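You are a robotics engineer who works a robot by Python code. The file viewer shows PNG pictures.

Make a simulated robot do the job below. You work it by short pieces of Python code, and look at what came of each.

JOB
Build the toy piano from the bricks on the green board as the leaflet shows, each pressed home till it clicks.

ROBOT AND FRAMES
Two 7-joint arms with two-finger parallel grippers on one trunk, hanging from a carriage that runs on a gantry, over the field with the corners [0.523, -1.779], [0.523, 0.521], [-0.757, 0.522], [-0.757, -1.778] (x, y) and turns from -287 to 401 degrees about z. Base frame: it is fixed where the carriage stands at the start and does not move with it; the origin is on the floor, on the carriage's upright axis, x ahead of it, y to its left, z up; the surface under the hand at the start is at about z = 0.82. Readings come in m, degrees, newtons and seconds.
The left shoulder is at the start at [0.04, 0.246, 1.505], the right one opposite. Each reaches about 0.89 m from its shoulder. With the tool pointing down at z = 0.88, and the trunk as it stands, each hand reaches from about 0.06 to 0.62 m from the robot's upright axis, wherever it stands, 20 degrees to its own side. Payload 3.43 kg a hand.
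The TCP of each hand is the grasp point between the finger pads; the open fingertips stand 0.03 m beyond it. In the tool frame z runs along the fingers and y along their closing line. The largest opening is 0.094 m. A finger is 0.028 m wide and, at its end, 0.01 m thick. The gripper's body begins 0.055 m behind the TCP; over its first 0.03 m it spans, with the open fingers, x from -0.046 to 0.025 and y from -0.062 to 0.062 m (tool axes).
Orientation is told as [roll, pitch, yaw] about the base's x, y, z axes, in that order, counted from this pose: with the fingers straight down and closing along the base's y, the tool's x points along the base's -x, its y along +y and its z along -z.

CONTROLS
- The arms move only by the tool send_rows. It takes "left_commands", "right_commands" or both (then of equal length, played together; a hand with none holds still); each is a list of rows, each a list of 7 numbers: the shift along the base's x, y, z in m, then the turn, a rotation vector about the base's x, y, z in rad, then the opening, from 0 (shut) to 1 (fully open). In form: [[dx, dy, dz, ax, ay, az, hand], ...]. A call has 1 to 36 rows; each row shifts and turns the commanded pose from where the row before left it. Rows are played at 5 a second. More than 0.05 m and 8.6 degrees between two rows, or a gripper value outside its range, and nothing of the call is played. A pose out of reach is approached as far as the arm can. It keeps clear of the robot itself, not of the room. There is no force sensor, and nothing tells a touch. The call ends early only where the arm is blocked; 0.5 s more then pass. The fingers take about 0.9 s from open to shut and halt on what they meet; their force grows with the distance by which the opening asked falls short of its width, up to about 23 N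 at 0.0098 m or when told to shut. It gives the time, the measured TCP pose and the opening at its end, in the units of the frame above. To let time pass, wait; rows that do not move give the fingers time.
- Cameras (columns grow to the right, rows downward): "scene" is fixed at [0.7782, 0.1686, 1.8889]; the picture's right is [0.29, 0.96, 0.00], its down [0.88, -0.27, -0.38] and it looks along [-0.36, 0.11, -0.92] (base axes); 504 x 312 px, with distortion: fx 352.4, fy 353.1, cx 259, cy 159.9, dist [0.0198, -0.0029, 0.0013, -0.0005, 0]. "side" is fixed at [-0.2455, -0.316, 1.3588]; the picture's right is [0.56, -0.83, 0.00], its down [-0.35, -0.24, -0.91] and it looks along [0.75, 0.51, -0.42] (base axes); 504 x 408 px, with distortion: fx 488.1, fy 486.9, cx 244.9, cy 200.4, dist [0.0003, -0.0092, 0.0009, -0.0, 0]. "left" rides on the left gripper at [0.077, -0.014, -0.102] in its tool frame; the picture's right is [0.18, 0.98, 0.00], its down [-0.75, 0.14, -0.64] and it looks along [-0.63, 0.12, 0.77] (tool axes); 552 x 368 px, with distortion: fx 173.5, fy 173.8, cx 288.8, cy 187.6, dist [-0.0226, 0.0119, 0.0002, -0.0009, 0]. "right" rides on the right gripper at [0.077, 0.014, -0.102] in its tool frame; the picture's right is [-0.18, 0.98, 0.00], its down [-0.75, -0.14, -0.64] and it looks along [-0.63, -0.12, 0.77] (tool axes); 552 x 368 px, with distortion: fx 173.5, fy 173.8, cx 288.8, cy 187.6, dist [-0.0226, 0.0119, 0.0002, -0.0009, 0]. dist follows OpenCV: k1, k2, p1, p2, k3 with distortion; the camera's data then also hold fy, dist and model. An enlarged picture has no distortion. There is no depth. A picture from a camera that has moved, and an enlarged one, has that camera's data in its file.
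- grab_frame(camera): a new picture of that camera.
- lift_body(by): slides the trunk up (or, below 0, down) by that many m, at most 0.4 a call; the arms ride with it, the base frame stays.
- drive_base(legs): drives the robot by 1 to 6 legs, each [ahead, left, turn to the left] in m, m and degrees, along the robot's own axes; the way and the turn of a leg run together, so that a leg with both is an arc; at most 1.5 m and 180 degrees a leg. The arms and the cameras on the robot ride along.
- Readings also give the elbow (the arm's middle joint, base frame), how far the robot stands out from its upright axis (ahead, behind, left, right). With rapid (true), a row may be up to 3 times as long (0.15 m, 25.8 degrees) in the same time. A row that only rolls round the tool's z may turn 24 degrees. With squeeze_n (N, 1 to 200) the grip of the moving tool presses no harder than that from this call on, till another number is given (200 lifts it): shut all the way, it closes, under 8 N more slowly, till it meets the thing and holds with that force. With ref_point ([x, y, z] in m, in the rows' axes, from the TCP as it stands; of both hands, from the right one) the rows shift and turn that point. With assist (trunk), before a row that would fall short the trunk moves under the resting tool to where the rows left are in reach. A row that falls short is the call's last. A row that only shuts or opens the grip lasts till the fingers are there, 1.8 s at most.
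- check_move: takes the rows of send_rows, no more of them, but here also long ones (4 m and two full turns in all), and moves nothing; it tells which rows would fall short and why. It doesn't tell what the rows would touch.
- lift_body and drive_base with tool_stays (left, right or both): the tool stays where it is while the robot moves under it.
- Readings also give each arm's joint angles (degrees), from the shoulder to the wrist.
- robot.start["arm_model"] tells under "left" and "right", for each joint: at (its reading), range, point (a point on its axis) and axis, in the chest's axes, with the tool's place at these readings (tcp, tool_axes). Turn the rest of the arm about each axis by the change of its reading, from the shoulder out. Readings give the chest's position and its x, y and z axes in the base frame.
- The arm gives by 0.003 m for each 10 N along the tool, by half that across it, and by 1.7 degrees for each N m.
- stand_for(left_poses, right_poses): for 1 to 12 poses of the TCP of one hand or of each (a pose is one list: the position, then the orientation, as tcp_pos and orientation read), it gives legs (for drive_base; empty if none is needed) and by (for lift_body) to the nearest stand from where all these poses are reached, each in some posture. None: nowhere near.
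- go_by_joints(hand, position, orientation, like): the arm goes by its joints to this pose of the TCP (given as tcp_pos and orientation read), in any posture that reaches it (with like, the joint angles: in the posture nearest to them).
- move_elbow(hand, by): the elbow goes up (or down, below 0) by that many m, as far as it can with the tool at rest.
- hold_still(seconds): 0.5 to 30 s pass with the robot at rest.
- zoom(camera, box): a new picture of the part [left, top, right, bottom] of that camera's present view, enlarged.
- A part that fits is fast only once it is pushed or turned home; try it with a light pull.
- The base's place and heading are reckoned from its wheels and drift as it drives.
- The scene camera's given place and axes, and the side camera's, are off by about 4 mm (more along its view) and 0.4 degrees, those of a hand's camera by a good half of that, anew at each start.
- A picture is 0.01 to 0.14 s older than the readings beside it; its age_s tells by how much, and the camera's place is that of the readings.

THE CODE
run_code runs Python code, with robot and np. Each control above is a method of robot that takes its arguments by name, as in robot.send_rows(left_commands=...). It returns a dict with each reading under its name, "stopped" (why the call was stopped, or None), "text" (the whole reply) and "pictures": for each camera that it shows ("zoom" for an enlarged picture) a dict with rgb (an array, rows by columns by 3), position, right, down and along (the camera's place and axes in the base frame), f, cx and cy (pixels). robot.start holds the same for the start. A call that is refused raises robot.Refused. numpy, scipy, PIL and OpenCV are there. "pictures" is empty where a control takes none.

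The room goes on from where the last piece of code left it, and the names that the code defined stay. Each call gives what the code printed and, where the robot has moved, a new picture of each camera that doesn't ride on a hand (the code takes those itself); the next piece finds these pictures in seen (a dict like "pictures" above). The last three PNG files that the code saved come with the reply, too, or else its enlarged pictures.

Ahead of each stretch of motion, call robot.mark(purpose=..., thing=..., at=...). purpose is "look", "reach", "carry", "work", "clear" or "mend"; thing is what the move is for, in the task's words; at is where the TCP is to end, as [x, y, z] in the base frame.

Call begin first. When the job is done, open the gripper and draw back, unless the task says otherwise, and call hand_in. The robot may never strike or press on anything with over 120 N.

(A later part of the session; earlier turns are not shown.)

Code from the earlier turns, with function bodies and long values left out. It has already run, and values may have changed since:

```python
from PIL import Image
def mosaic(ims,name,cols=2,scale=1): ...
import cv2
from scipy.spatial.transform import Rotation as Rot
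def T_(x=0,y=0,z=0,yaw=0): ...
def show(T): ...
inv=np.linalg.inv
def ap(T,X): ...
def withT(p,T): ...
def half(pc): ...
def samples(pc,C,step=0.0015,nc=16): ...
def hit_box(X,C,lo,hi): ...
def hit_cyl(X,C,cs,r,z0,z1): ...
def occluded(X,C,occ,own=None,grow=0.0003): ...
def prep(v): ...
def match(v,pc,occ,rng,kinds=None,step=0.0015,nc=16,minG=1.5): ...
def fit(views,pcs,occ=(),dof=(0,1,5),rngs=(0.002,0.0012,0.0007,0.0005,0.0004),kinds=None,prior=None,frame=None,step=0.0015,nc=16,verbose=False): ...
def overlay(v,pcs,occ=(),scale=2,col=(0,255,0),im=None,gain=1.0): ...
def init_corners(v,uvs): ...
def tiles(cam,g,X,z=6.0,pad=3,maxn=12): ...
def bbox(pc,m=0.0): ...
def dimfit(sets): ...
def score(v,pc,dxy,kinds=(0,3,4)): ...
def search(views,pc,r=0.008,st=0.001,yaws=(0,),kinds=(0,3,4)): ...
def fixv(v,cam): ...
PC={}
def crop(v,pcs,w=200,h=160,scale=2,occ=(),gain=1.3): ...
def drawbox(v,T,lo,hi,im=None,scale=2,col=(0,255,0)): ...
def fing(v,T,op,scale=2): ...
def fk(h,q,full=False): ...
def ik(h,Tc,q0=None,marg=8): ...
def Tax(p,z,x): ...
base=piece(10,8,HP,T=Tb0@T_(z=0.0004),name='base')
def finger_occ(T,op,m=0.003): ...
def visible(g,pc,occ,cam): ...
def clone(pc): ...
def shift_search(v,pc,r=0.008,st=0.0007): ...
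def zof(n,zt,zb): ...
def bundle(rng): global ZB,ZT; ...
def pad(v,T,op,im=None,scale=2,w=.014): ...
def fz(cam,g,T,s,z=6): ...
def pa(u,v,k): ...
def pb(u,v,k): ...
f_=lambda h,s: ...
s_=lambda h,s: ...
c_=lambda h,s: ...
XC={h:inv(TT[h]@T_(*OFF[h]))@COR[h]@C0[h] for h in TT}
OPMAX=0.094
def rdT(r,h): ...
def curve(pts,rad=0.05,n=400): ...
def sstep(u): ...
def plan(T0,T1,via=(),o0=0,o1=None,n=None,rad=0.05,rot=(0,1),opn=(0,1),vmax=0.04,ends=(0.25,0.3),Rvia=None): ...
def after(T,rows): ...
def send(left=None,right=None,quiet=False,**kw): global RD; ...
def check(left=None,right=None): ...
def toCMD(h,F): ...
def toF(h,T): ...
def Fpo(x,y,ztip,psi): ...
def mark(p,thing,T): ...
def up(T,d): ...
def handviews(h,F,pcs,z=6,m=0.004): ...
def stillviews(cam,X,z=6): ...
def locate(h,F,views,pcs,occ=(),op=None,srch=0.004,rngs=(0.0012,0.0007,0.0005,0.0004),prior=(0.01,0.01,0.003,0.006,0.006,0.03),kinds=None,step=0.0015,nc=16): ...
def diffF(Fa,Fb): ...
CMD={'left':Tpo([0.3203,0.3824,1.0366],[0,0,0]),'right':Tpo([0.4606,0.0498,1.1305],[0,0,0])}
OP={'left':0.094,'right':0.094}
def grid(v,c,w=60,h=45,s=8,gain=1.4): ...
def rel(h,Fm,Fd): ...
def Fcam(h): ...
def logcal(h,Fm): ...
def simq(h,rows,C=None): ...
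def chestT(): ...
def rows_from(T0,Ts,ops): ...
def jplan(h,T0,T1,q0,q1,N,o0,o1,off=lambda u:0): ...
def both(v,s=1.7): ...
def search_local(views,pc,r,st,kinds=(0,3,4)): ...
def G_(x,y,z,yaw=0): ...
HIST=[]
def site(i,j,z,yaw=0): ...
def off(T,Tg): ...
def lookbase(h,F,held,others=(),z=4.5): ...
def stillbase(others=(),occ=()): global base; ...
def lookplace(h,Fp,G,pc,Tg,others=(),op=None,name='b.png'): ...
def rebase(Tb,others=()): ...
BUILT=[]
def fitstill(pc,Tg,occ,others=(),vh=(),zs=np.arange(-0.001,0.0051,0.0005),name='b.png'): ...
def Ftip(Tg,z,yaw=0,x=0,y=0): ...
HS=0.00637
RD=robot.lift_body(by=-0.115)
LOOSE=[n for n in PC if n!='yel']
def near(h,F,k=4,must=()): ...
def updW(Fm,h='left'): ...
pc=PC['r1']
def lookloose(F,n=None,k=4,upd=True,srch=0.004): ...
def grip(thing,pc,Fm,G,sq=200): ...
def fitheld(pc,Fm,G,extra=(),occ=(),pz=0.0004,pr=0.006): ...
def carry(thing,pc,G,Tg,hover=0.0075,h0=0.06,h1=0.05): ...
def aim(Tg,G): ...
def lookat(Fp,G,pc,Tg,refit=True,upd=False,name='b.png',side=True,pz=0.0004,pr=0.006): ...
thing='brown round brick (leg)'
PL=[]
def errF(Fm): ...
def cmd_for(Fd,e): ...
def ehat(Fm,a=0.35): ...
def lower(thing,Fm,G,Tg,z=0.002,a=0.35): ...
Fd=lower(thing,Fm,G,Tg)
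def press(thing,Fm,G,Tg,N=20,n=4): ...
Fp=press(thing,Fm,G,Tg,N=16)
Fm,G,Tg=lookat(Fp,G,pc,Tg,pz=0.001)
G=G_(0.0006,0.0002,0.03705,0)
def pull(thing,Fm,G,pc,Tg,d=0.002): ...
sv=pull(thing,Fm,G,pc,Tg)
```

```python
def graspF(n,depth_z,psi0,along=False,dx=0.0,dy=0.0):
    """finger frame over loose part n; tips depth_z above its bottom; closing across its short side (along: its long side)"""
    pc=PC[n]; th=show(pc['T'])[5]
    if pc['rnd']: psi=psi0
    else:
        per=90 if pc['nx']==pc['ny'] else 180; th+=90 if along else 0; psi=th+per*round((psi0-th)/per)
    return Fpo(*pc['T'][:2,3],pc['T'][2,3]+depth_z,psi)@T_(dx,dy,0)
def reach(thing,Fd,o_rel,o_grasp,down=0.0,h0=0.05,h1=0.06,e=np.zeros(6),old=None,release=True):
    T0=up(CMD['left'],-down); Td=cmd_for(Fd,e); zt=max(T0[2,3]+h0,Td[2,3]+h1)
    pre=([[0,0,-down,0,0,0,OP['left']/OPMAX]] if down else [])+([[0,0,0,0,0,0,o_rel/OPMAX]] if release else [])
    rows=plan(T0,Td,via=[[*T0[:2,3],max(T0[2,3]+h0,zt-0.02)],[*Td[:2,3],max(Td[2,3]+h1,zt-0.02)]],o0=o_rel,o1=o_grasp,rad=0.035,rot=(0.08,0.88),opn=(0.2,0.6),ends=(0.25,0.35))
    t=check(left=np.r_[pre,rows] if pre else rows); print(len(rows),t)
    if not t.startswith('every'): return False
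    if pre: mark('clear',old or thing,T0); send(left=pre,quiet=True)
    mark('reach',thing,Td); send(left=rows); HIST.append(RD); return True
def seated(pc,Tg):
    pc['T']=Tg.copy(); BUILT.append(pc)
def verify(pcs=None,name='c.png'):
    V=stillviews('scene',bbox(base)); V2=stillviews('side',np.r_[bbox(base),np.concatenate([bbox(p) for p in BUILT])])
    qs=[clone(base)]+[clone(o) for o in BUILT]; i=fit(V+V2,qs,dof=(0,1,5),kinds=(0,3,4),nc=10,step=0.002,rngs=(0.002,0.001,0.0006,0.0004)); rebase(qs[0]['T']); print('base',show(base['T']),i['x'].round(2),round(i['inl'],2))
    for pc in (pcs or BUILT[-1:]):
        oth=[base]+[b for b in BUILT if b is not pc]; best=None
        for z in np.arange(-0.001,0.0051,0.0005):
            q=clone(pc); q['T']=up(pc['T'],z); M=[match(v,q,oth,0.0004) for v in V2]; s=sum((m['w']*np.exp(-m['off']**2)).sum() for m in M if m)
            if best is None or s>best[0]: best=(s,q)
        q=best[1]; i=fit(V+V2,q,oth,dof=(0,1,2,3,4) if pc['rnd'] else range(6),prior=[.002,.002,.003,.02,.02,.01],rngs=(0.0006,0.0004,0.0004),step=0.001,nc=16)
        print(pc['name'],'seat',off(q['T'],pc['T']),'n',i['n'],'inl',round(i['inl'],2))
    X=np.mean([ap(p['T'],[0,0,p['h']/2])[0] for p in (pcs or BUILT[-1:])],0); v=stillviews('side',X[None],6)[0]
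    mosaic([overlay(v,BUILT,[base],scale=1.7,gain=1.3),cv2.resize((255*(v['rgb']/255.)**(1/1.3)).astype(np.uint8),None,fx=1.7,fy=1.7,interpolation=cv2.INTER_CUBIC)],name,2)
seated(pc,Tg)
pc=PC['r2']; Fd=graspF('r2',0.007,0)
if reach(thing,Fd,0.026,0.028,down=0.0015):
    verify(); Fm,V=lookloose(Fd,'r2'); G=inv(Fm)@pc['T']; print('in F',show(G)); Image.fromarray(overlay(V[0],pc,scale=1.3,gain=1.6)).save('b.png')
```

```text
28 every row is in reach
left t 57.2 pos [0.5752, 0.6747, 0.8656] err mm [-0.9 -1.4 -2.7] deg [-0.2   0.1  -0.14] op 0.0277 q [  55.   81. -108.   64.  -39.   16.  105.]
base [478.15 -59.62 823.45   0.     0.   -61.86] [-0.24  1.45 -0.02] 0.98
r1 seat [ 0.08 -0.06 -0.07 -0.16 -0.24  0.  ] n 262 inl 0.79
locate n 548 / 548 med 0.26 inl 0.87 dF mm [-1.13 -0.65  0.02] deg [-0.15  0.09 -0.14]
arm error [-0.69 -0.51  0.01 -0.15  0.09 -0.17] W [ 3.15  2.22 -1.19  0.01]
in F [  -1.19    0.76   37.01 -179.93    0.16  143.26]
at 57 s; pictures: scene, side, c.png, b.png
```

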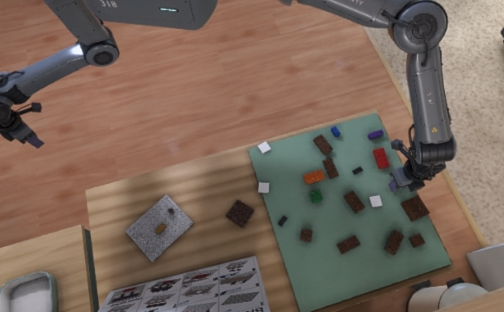

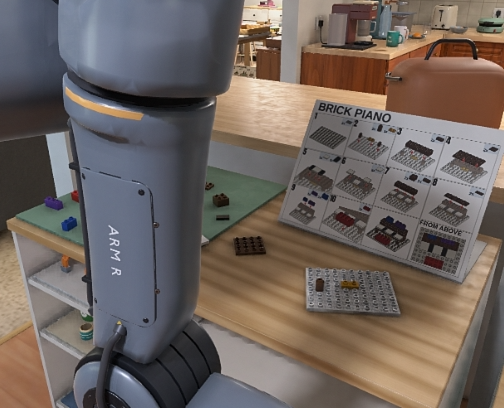

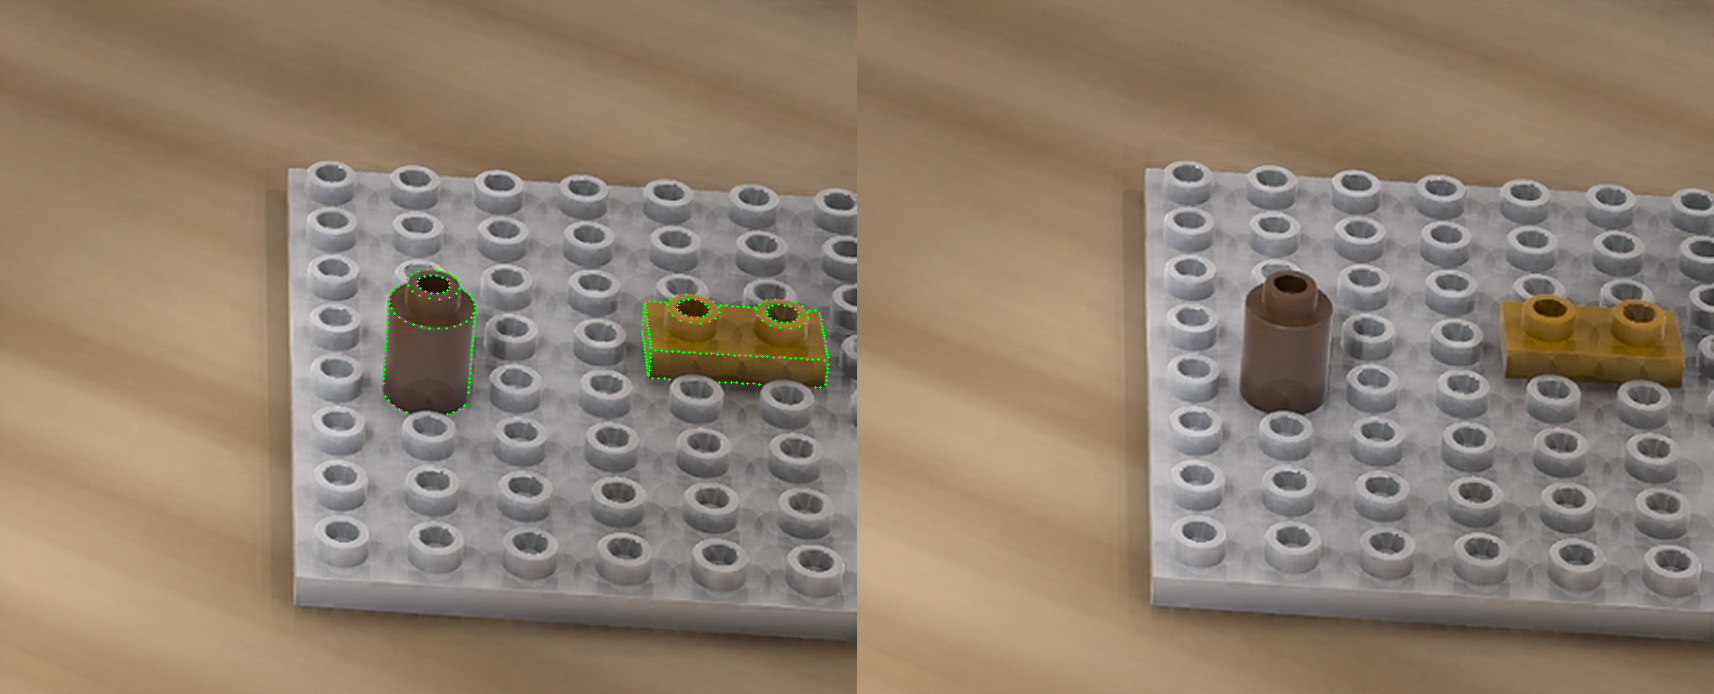

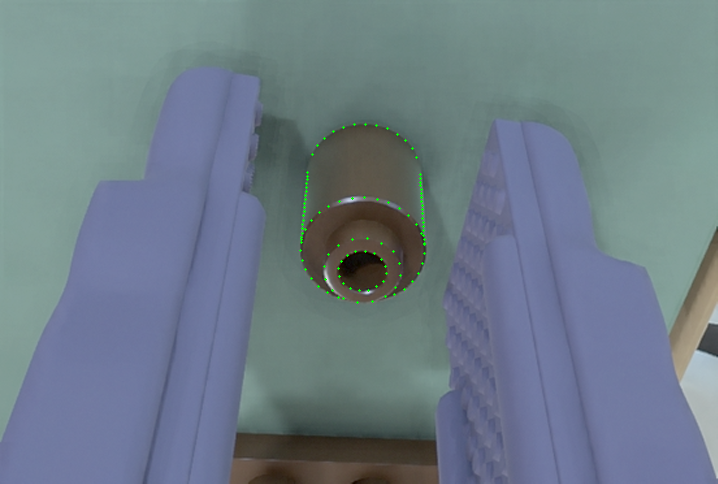

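```python
print(RD['left_elbow'])
G=grip(thing,pc,Fm,G); G,vr=fitheld(pc,Fm,G,pz=0.0001); LOOSE.remove('r2')
Tg=aim(site(8,4,HS),G); Fp=carry(thing,pc,G,Tg)
if Fp is not None:
    Fm,G,Tg=lookat(Fp,G,pc,Tg,upd=True,pz=0.0001,name='a.png'); PL.append((CMD['left'].copy(),Fm.copy())); print(RD['left_elbow'])
    o=off(Fm@G,Tg)
    if abs(o[:2]).max()<3 and o[2]>5:
        Fd=lower(thing,Fm,G,Tg,z=0.0015); Fm,G,Tg=lookat(up(Fd,0.0015),G,pc,Tg,refit=False); print('e',errF(Fm))
```

```text
[0.3753, 0.6173, 1.3343]
left t 58.0 pos [0.575, 0.6748, 0.8654] err mm [-1.1 -1.3 -2.9] deg [-0.2   0.1  -0.14] op 0.0144 q [  55.   81. -108.   64.  -39.   16.  105.]
held [ -1.55   0.18  37.   179.67   0.12  -0.  ] n 81 inl 0.63 sd [0.09 0.07 0.1  0.2  0.21]
30 every row is in reach
left t 64.3 pos [0.4993, -0.1095, 0.8695] err mm [-0.6 -0.6 -3.6] deg [-0.06 -0.06  0.15] op 0.0144 q [  67.  -10. -104.   38.  -66.   -6.  102.]
base moved (side) [-0.   -0.01  0.01] inl 0.94
locate n 2545 / 2567 med 0.28 inl 0.86 dF mm [ 1.27  1.54 -1.97] deg [-0.12 -0.04  0.21]
arm error [ 0.65  1.26 -1.57 -0.12 -0.04  0.16] W [ 2.63  2.4  -0.8  -0.04]
off (old grip) [ 0.68 -1.83  5.54  0.02  0.12  0.2 ]
held [ -1.54   0.24  37.   179.73   0.13  -0.  ] n 75 inl 0.55 sd [0.1  0.06 0.1  0.19 0.22]
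off [ 0.68 -1.89  5.54  0.08  0.11  0.2 ]
[0.4183, 0.1392, 1.2539]
e [ 0.65  1.26 -1.57 -0.12 -0.04  0.16] ehat [ 0.34  0.99 -0.85 -0.13 -0.    0.13]
left t 65.3 pos [0.4982, -0.1116, 0.8664] err mm [-0.7 -1.4 -2. ] deg [-0.12  0.03  0.02] op 0.0144 q [  67.  -11. -105.   37.  -66.   -6.  102.]
base moved (side) [ 0.02 -0.36 -0.12] inl 0.94
locate n 2291 / 2323 med 0.28 inl 0.86 dF mm [-0.12 -0.17 -0.53] deg [-0.08 -0.02 -0.27]
off (old grip) [-0.15 -0.28  2.47  0.02  0.08 -0.15]
e [ 0.22  0.82  0.12 -0.21 -0.03 -0.14]
at 65 s; pictures: scene, side, a.png, b.png
```

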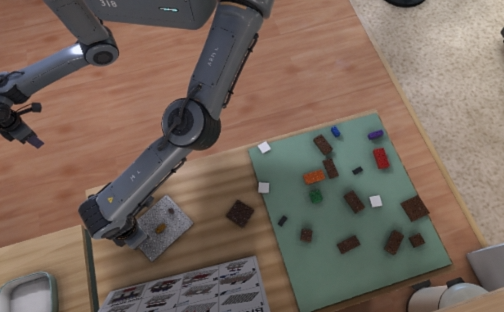

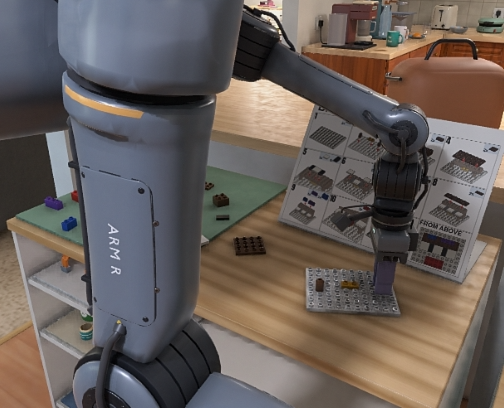

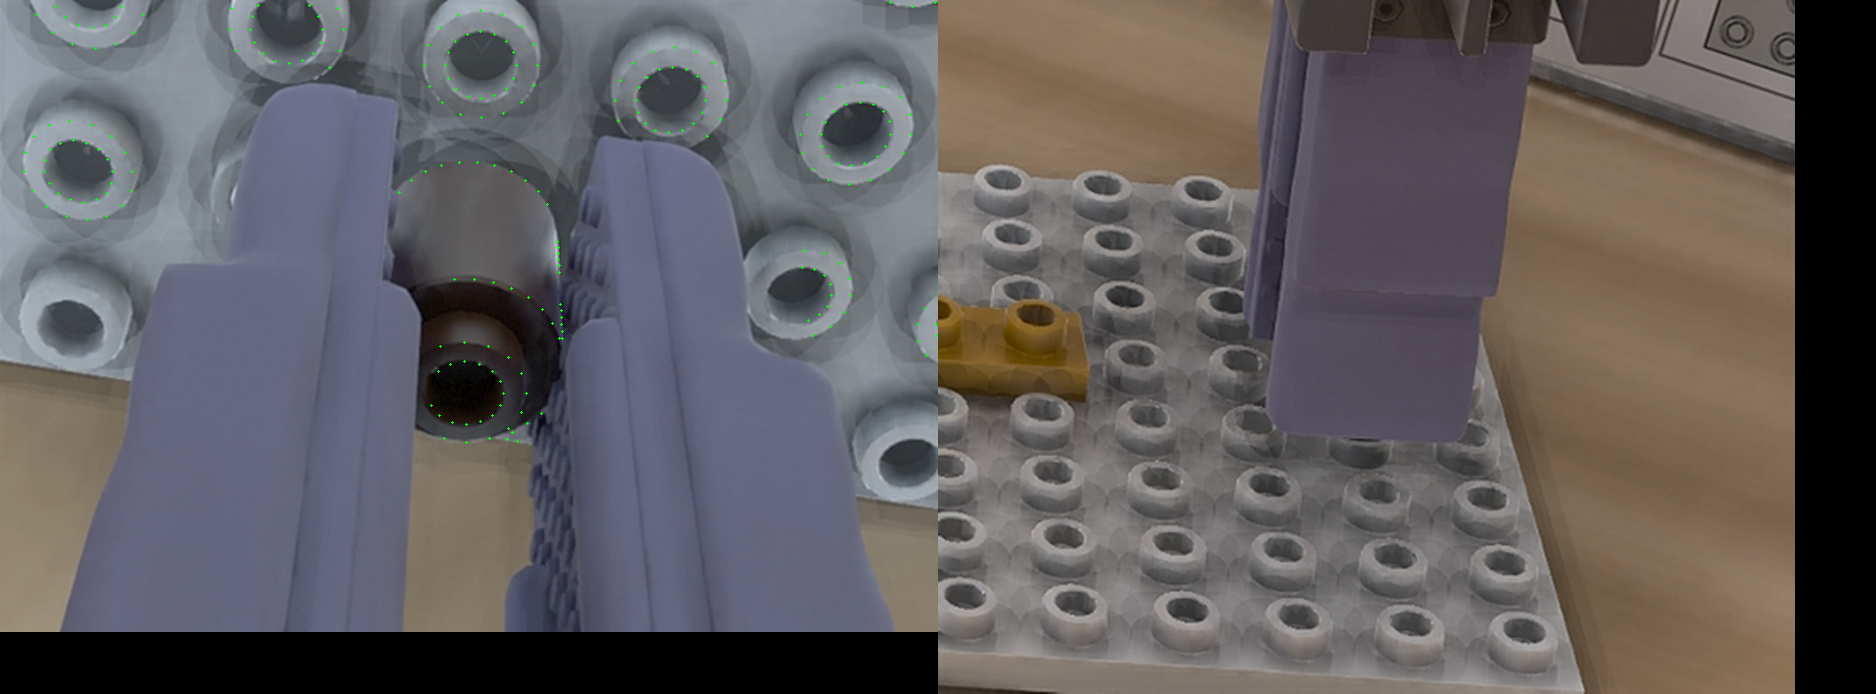

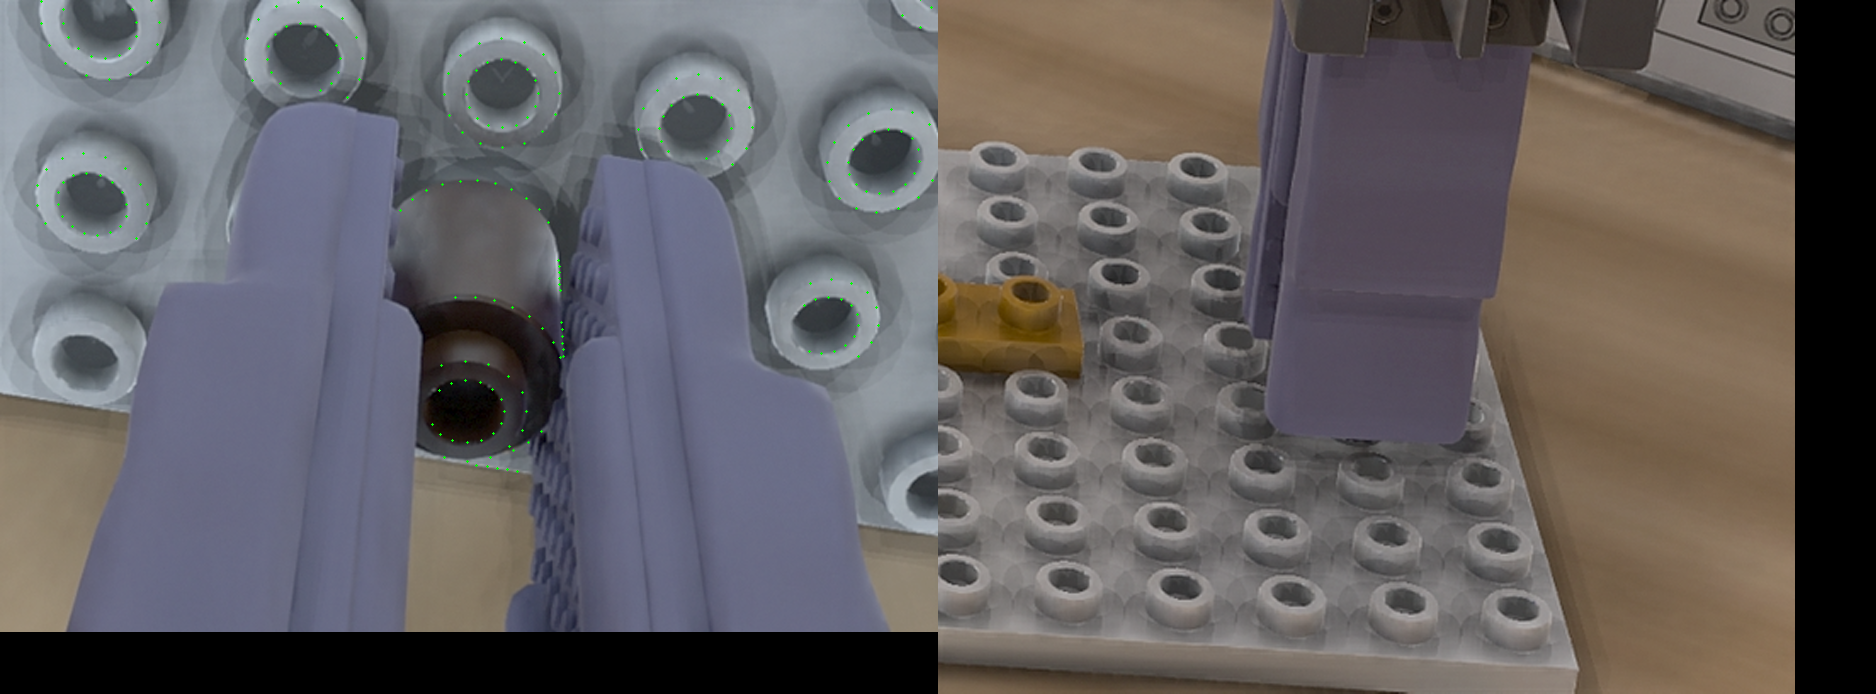

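```python
def pull(thing,Fm,G,pc,Tg,d=0.002,e0=0.0):
    e=errF(Fm)[2]/1000-e0; Td=up(CMD['left'],e+d); rows=plan(CMD['left'],Td,o0=OP['left'],n=3); mark('work',thing,Td); send(left=rows); HIST.append(RD)
    pc['T']=Fm@G; V,g=handviews('left',Fm,[base],z=4.5)
    F2,V=locate('left',Fm,V,[base]+BUILT,occ=[pc],srch=0.003,kinds=(0,3,4),nc=12,prior=(0.01,0.01,0.004,0.02,0.02,0.03))
    o=off(F2@G,Tg)
    sv=stillviews('side',bbox(base)); qs=[clone(base)]+[clone(o_) for o_ in BUILT]
    i=fit(sv,qs,finger_occ(Fm,RD['left_opening'],0.005)+[pc],dof=range(6),kinds=(0,3,4),nc=12,rngs=(0.002,0.0015,0.001,0.0006,0.0004),prior=[.002,.001,.003,.03,.03,.02])
    D=qs[0]['T']@inv(base['T']); rise=((D@Tg)[2,3]-Tg[2,3])*1000; print('PULL: part on base',o,'base rose',round(rise,2),'inl',round(i['inl'],2))
    return o,rise
Fp=press(thing,Fm,G,Tg,N=16); Fm,G,Tg=lookat(Fp,G,pc,Tg,refit=False,name='a.png'); print('e',errF(Fm))
if off(Fm@G,Tg)[2]<0.5:
    o,rise=pull(thing,Fm,G,pc,Tg,d=0.0022)
    if o[2]<0.5 and rise>0.3:
        seated(pc,Tg); old=thing; thing='brown 2x4 brick'; n='b24a'; pc=PC[n]; Fd=graspF(n,0.0065,15)
        if reach(thing,Fd,0.026,0.044,down=rise/1000+0.0005,old=old):
            verify(); Fm,V=lookloose(Fd,n); G=inv(Fm)@pc['T']; print('in F',show(G),RD['left_elbow']); Image.fromarray(overlay(V[0],pc,scale=1.3,gain=1.6)).save('b.png')
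```

```text
left t 66.4 pos [0.4973, -0.1125, 0.864] err mm [-1.6 -2.3  2.8] deg [-0.03  0.08 -0.08] op 0.0144 q [  66.  -11. -105.   35.  -65.   -5.  101.]
base moved (side) [ 0.28 -0.44 -0.06] inl 0.93
locate n 2158 / 2184 med 0.29 inl 0.85 dF mm [-0.33 -0.61 -0.25] deg [ 0.19  0.03 -0.11]
off (old grip) [-0.16 -0.23 -0.25 -0.04 -0.09 -0.2 ]
e [-0.11  0.2   4.56 -0.03  0.   -0.25]
left t 67.3 pos [0.4987, -0.1118, 0.866] err mm [-0.2 -1.6 -2. ] deg [-0.25  0.08 -0.29] op 0.0144 q [  66.  -10. -104.   37.  -65.   -6.  101.]
locate n 2157 / 2182 med 0.3 inl 0.83 dF mm [ 0.23 -0.21  0.05] deg [ 0.36  0.34 -0.04]
PULL: part on base [-0.14 -0.25 -0.21  0.08 -0.57 -0.24] base rose 1.88 inl 0.94
26 every row is in reach
left t 73.7 pos [0.3761, 0.504, 0.8653] err mm [-0.5 -1.  -2.9] deg [-0.15  0.17 -0.28] op 0.0441 q [  48.   94. -113.  117.  -27.  -21.  138.]
base [477.71 -59.57 823.45   0.     0.   -61.82] [-0.55  0.44  0.21] 0.98
r2 seat [-0.33  0.25  0.05  0.69  0.85  0.01] n 393 inl 0.75
locate n 524 / 524 med 0.2 inl 0.92 dF mm [0.24 0.27 0.28] deg [ 0.15  0.2  -0.31]
arm error [ 0.13  0.18  0.23  0.15  0.2  -0.28] W [ 2.71  2.18 -0.85 -0.02]
in F [  0.2   -0.33  36.78 179.8    0.15 179.69] [0.3167, 0.6493, 1.3733]
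at 74 s; pictures: scene, side, a.png, c.png, b.png
```

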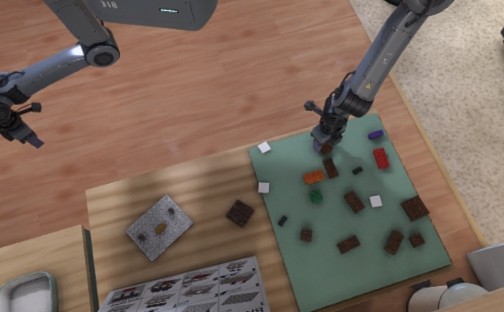

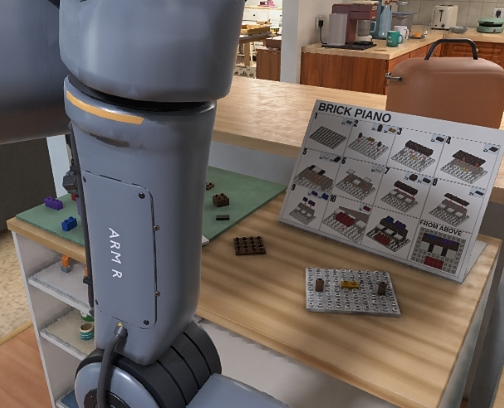

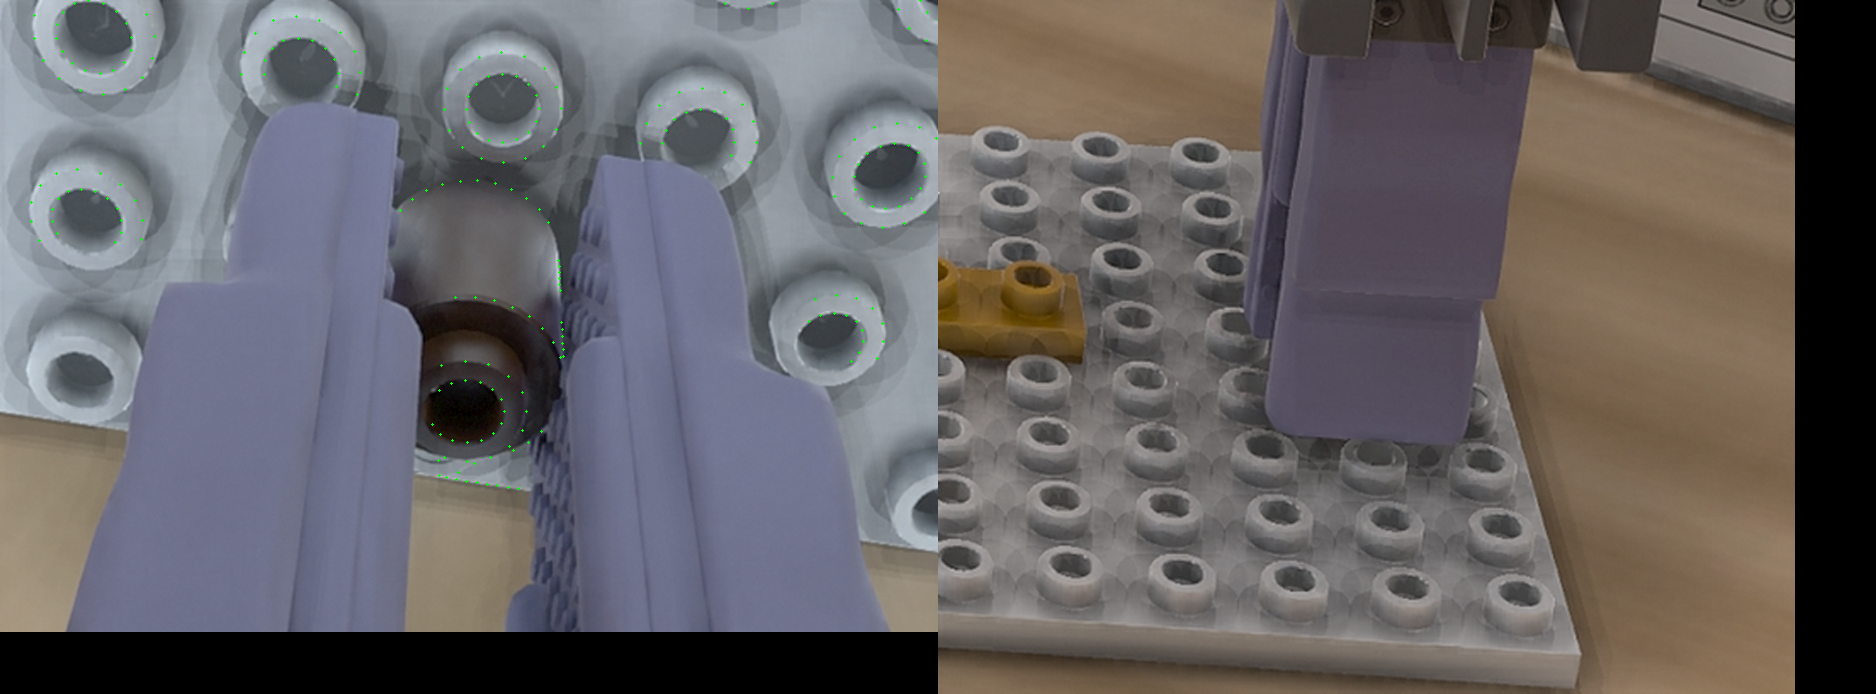

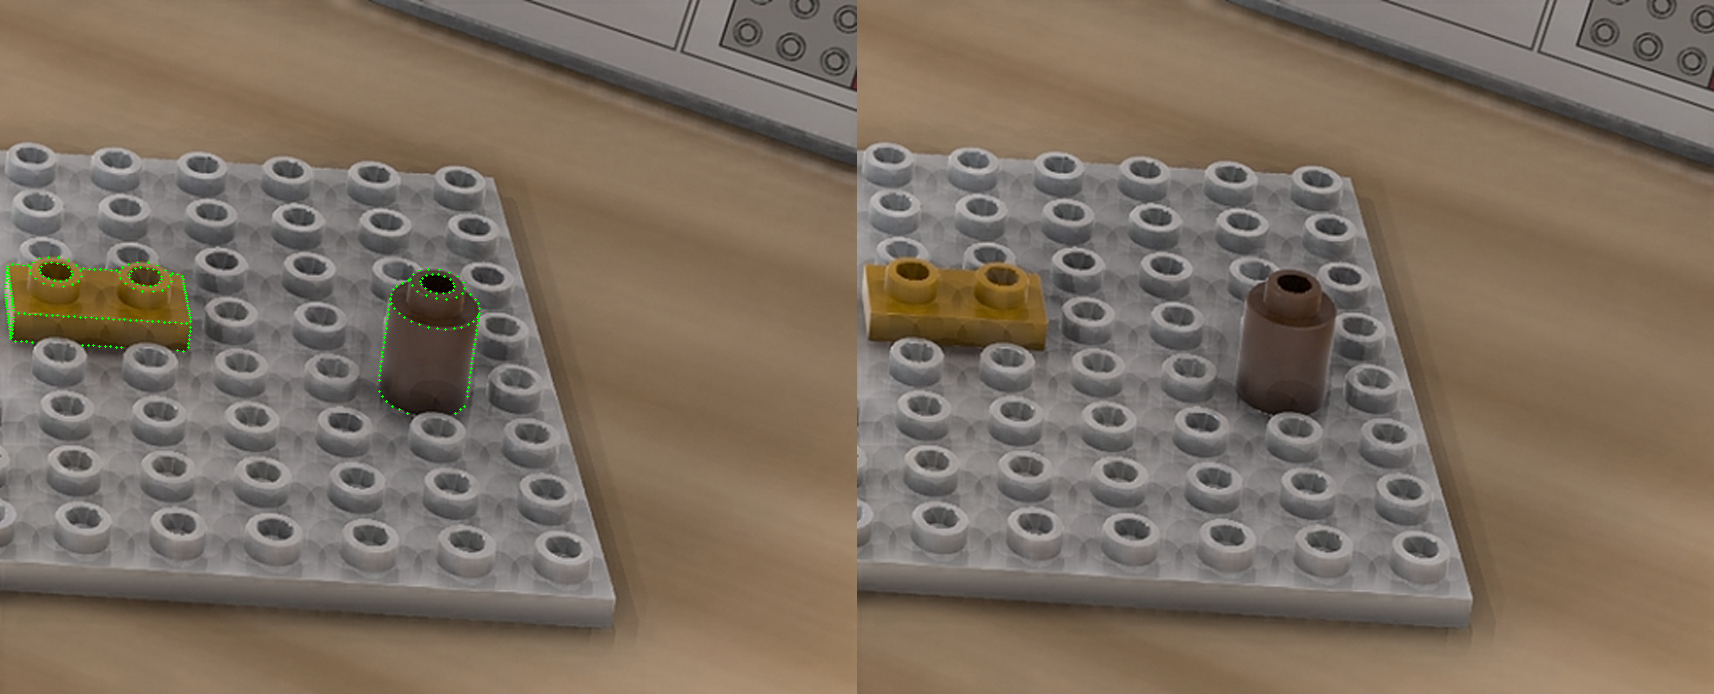

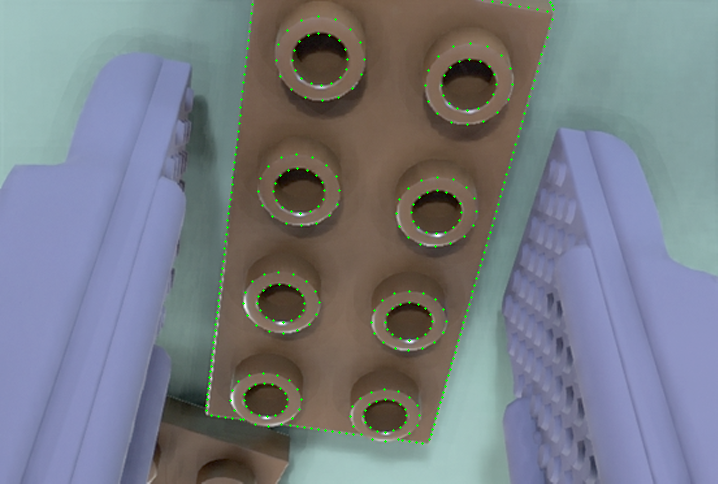

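```python
def shifted(Tg,dx,dy):
    T=Tg.copy(); T[:3,3]+=base['T'][:3,:3]@[dx,dy,0]; return T
def offb(T,Tg):
    """offset in the base plate's axes"""
    o=off(T,Tg); R=base['T'][:3,:3].T@Tg[:3,:3]; return np.r_[R@o[:3],(R@np.r_[o[3:5],0])[:2],o[5]].round(2)
def carry(thing,pc,G,Tg,hover=0.0075,h0=0.06,h1=0.05,away=(0,0)):
    m=np.sum([diffF(toF('left',c),f) for c,f in PL[-8:]],0)/(len(PL[-8:])+0.7)
    Fp=up(shifted(Tg,*away),hover)@inv(G); Tp=cmd_for(Fp,m); T0=CMD['left']; zt=max(T0[2,3]+h0,Tp[2,3]+h1)
    rows=plan(T0,Tp,via=[[*T0[:2,3],max(T0[2,3]+h0,zt-0.02)],[*Tp[:2,3],max(Tp[2,3]+h1,zt-0.02)]],o0=0,rad=0.03,rot=(0.06,0.88),ends=(0.22,0.35))
    t=check(left=rows); print(len(rows),t)
    if not t.startswith('every'): return None
    mark('carry',thing,Tp); send(left=rows); HIST.append(RD); return Fp
def lower(thing,Fm,G,Tg,z=0.0015,a=0.45,bias=(0,0),fr=(0.85,0.6,0.3,0)):
    eh=ehat(Fm,a); Fd=up(shifted(Tg,*bias),z)@inv(G); Td=cmd_for(Fd,eh); dz=CMD['left'][2,3]-Td[2,3]; print('e',errF(Fm),'ehat',eh.round(2))
    rows=rows_from(CMD['left'],[up(Td,dz*k) for k in fr],[0]*len(fr)); mark('work',thing,Td); send(left=rows); HIST.append(RD); return Fd
G=grip(thing,pc,Fm,G); G,vr=fitheld(pc,Fm,G,pz=0.0001); LOOSE.remove(n)
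Tg=aim(site(6.5,1.5,HS),G); Fp=carry(thing,pc,G,Tg,hover=0.008,away=(0.0005,0.001))
if Fp is not None:
    Fm,G,Tg=lookat(Fp,G,pc,Tg,upd=True,pz=0.0003,name='a.png'); PL.append((CMD['left'].copy(),Fm.copy()))
    o=offb(Fm@G,Tg); print('offb',o)
    if abs(o[:2]).max()<3.5 and o[2]>5:
        Fd=lower(thing,Fm,G,Tg,bias=(0,0.0002)); Fm,G,Tg=lookat(up(Fd,0.0015),G,pc,Tg,pz=0.0003); print('e',errF(Fm),'offb',offb(Fm@G,Tg))
```

```text
left t 74.8 pos [0.3759, 0.5037, 0.8654] err mm [-0.7 -1.3 -2.8] deg [-0.17 -0.15 -0.28] op 0.0305 q [  48.   94. -113.  117.  -27.  -22.  138.]
held [   0.4    -0.19   36.82  179.59   -0.02 -179.31] n 721 inl 0.84 sd [0.03 0.03 0.04 0.08 0.04 0.03]
24 every row is in reach
left t 79.9 pos [0.5245, -0.0725, 0.8715] err mm [-0.1 -0.7 -2.8] deg [0.14 0.02 0.01] op 0.0304 q [  69.   -2. -104.   47.  -66.   -7.  104.]
base moved (side) [-0.05 -0.03 -0.  ] inl 0.91
locate n 1634 / 1646 med 0.27 inl 0.84 dF mm [1.19 0.24 0.1 ] deg [ 0.28  0.05 -0.11]
arm error [ 1.04  0.89 -0.33  0.13  0.12 -0.08] W [ 2.36  2.3  -0.79 -0.05]
off (old grip) [ 0.72  2.25  8.11  0.09  0.27 -0.11]
held [   0.86   -0.62   36.89  179.35   -0.79 -179.28] n 801 inl 0.41 sd [0.04 0.04 0.06 0.12 0.1  0.05]
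off [ 0.26  1.82  8.03 -0.15  1.04 -0.12]
offb [ 0.26  1.82  8.03 -0.15  1.04 -0.12]
e [ 1.04  0.89 -0.33  0.13  0.12 -0.08] ehat [ 0.6   0.82 -0.38  0.07  0.11 -0.05]
left t 80.9 pos [0.5249, -0.0736, 0.8703] err mm [ 1.8 -1.9  2.5] deg [ 0.13  0.41 -0.19] op 0.0304 q [  68.   -1. -104.   48.  -65.   -8.  104.]
base moved (side) [ 0.04 -0.03 -0.  ] inl 0.92
locate n 1633 / 2022 med 0.64 inl 0.58 dF mm [ 1.14 -0.06  2.19] deg [-0.56  0.48 -0.04]
off (old grip) [ 0.72  0.77  5.19 -0.68 -0.26 -0.04]
held [   0.65   -0.28   39.35  179.43   -0.66 -179.89] n 1012 inl 0.72 sd [0.03 0.03 0.04 0.08 0.05 0.03]
off [ 0.97  1.1   2.73 -0.61 -0.4   0.57]
e [ 1.74  0.76  3.3  -0.49  0.59 -0.09] offb [ 0.97  1.1   2.73 -0.61 -0.4   0.57]
at 81 s; pictures: scene, side, a.png, b.png
```

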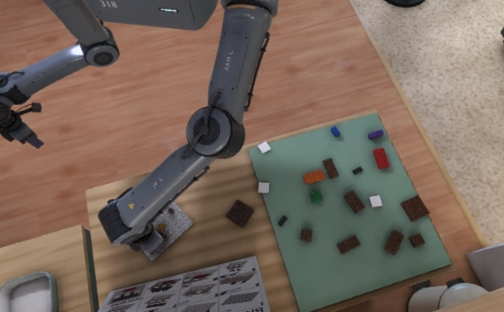

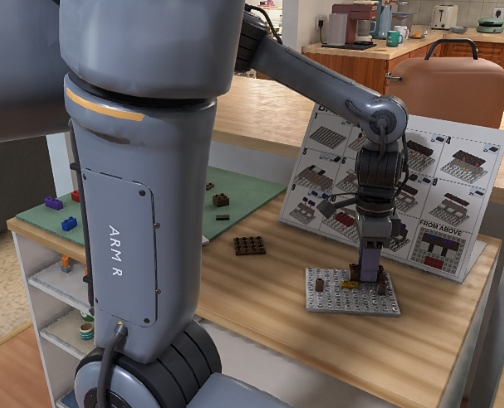

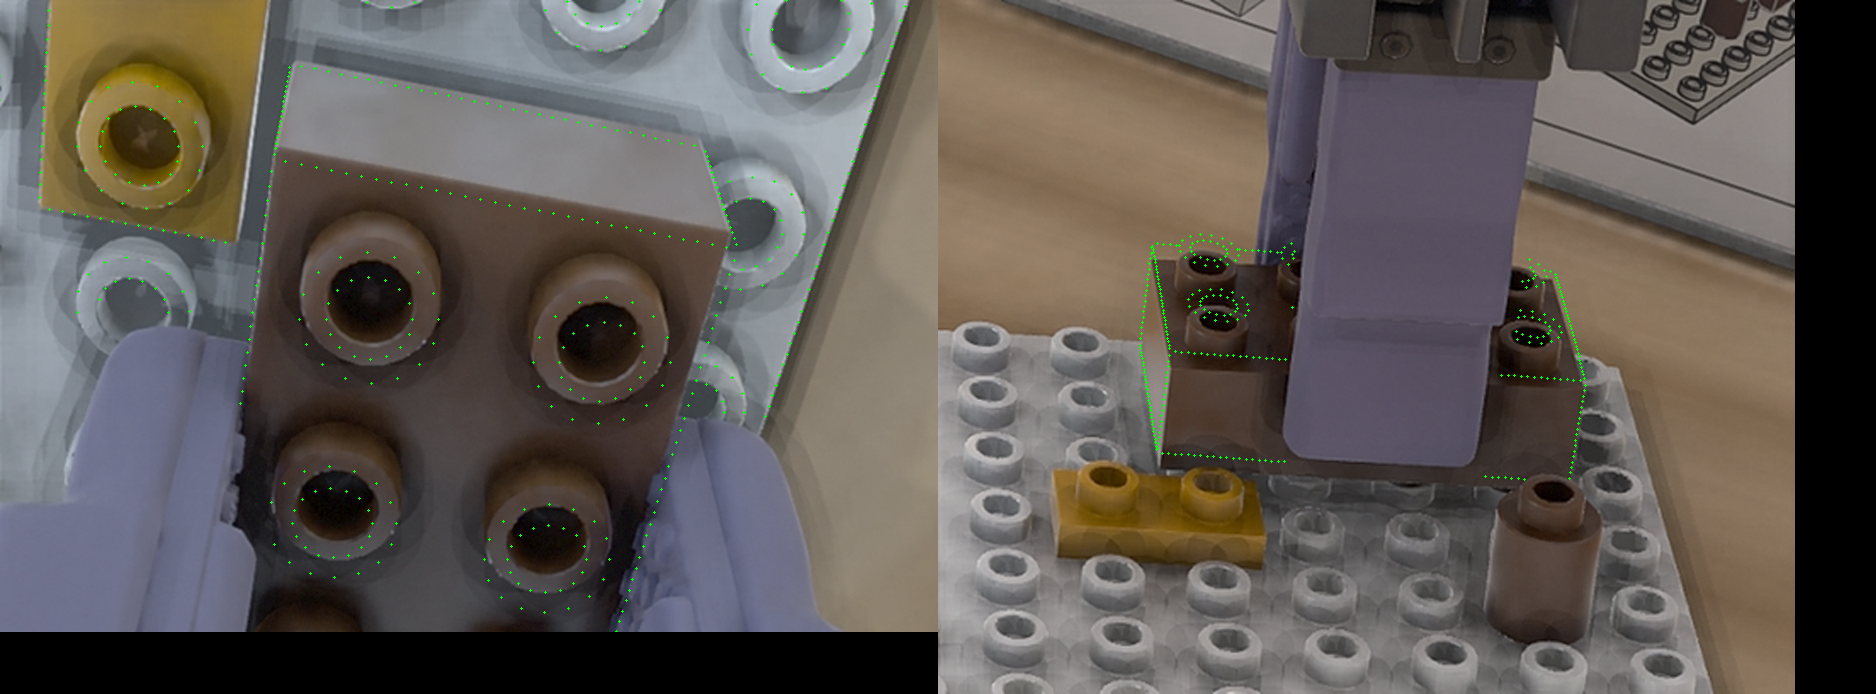

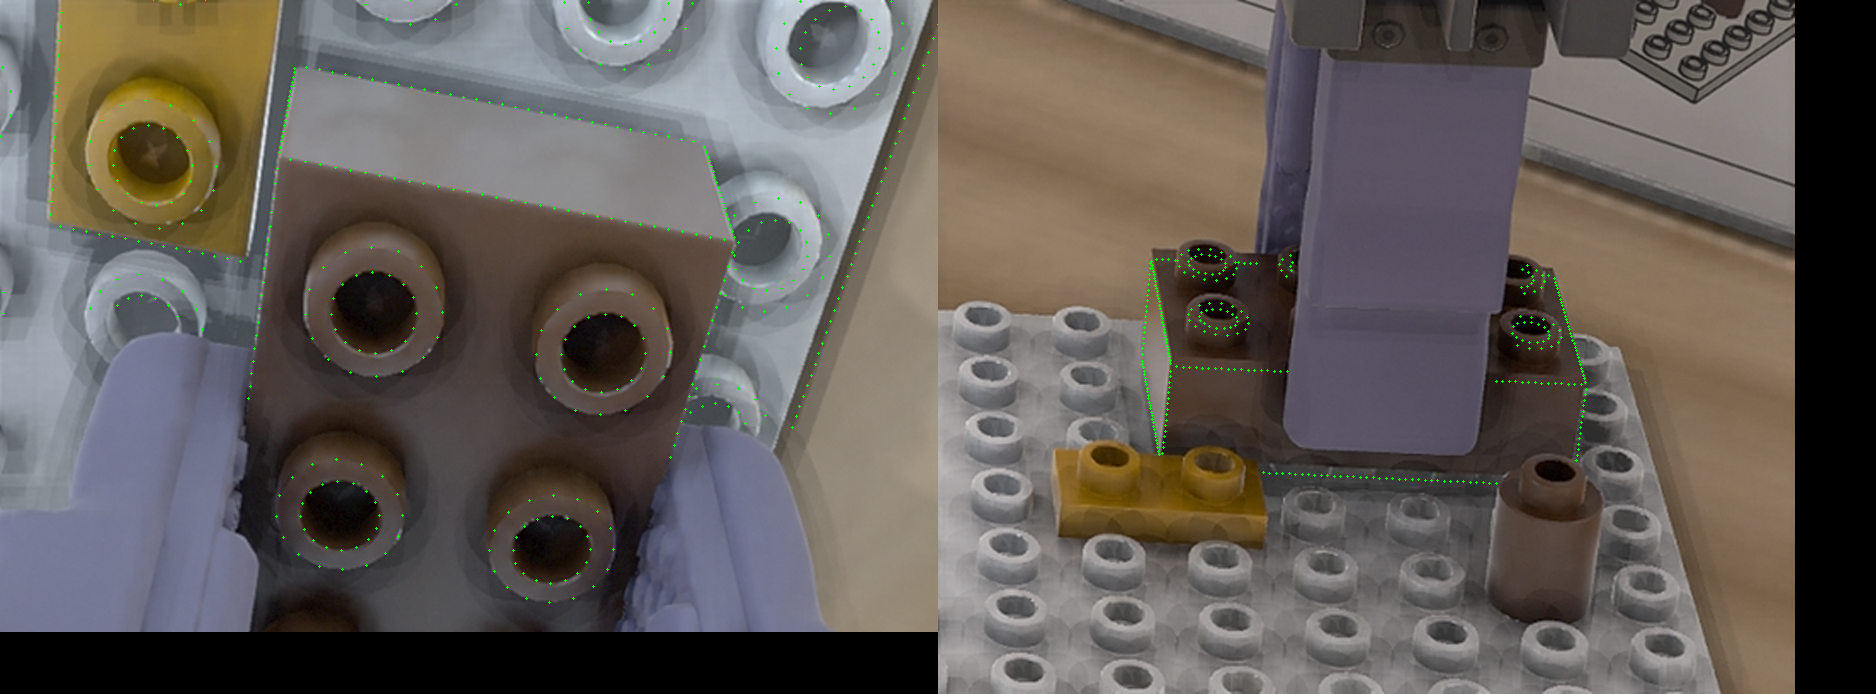

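```python
def qual(i): 
    w=np.concatenate([m['w'] for m in i['M']]); return float((w*np.exp(-(i['r']/0.7)**2)).sum()/i['N'])
V,g=handviews('left',Fm,[base],z=4.5); best=[]
for dz in (-0.002,-0.001,0,0.001):
    F0=up(toF('left',rdT(RD,'left')),dz+0.002); V=[withT(v,F0@XC['left']) for v in V]; pc['T']=F0@G
    F2,V2=locate('left',F0,V,[base]+BUILT,occ=[pc],srch=0.003,kinds=(0,3,4),nc=12); best.append(F2); print(show(F2))
vr2,_=handviews('left',Fm,[pc],m=0.002)
for nm,vv in(('pick',vr),('now',vr2)):
    vv=[withT(v,XC['left']) for v in vv]
    for z in (0.0368,0.038,0.0393):
        q=clone(pc); q['T']=G_(0.0004,0,z,180); i=fit(vv,q,finger_occ(np.eye(4),0.032,0.0004),dof=range(6),prior=[.002,.002,.003,.03,.03,.02],rngs=(0.0015,0.001,0.0007,0.0004,0.0004),step=0.001,nc=24); print(nm,z,show(q['T']),round(qual(i),2),round(i['inl'],2))
mosaic([vr[0]['rgb'],vr2[0]['rgb'],vr[-1]['rgb'],vr2[-1]['rgb']],'a.png',2,1.6); print([(v['cx'],v['cy']) for v in vr+vr2])
```

```text
locate n 2057 / 2068 med 0.29 inl 0.84 dF mm [0.   2.75 2.31] deg [-0.02  0.01 -0.03]
[522.61 -72.68 873.4  179.62   0.61 118.73]
locate n 2056 / 2068 med 0.29 inl 0.84 dF mm [0.   2.75 1.31] deg [-0.02  0.01 -0.02]
[522.61 -72.67 873.4  179.61   0.61 118.73]
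locate n 2057 / 2068 med 0.29 inl 0.84 dF mm [0.   2.75 0.31] deg [-0.02  0.01 -0.02]
[522.61 -72.67 873.4  179.61   0.61 118.73]
locate n 2054 / 2068 med 0.28 inl 0.84 dF mm [ 0.    2.75 -0.69] deg [-0.02  0.01 -0.02]
[522.61 -72.67 873.4  179.62   0.61 118.73]
pick 0.0368 [   0.39   -0.21   36.82  179.55   -0.01 -179.29] 0.7 0.86
pick 0.038 [   0.39   -0.21   36.82  179.55   -0.01 -179.29] 0.7 0.86
pick 0.0393 [   0.39   -0.21   36.82  179.55   -0.01 -179.29] 0.7 0.86
now 0.0368 [   0.58   -0.21   39.4   179.56   -0.57 -179.97] 0.66 0.82
now 0.038 [   0.58   -0.21   39.4   179.56   -0.56 -179.97] 0.66 0.82
now 0.0393 [   0.58   -0.21   39.4   179.57   -0.56 -179.97] 0.66 0.82
[(263.5, 479.9), (263.6, 256.2), (275.7, 467.9), (275.7, 253.0)]
at 81 s; pictures: a.png
```

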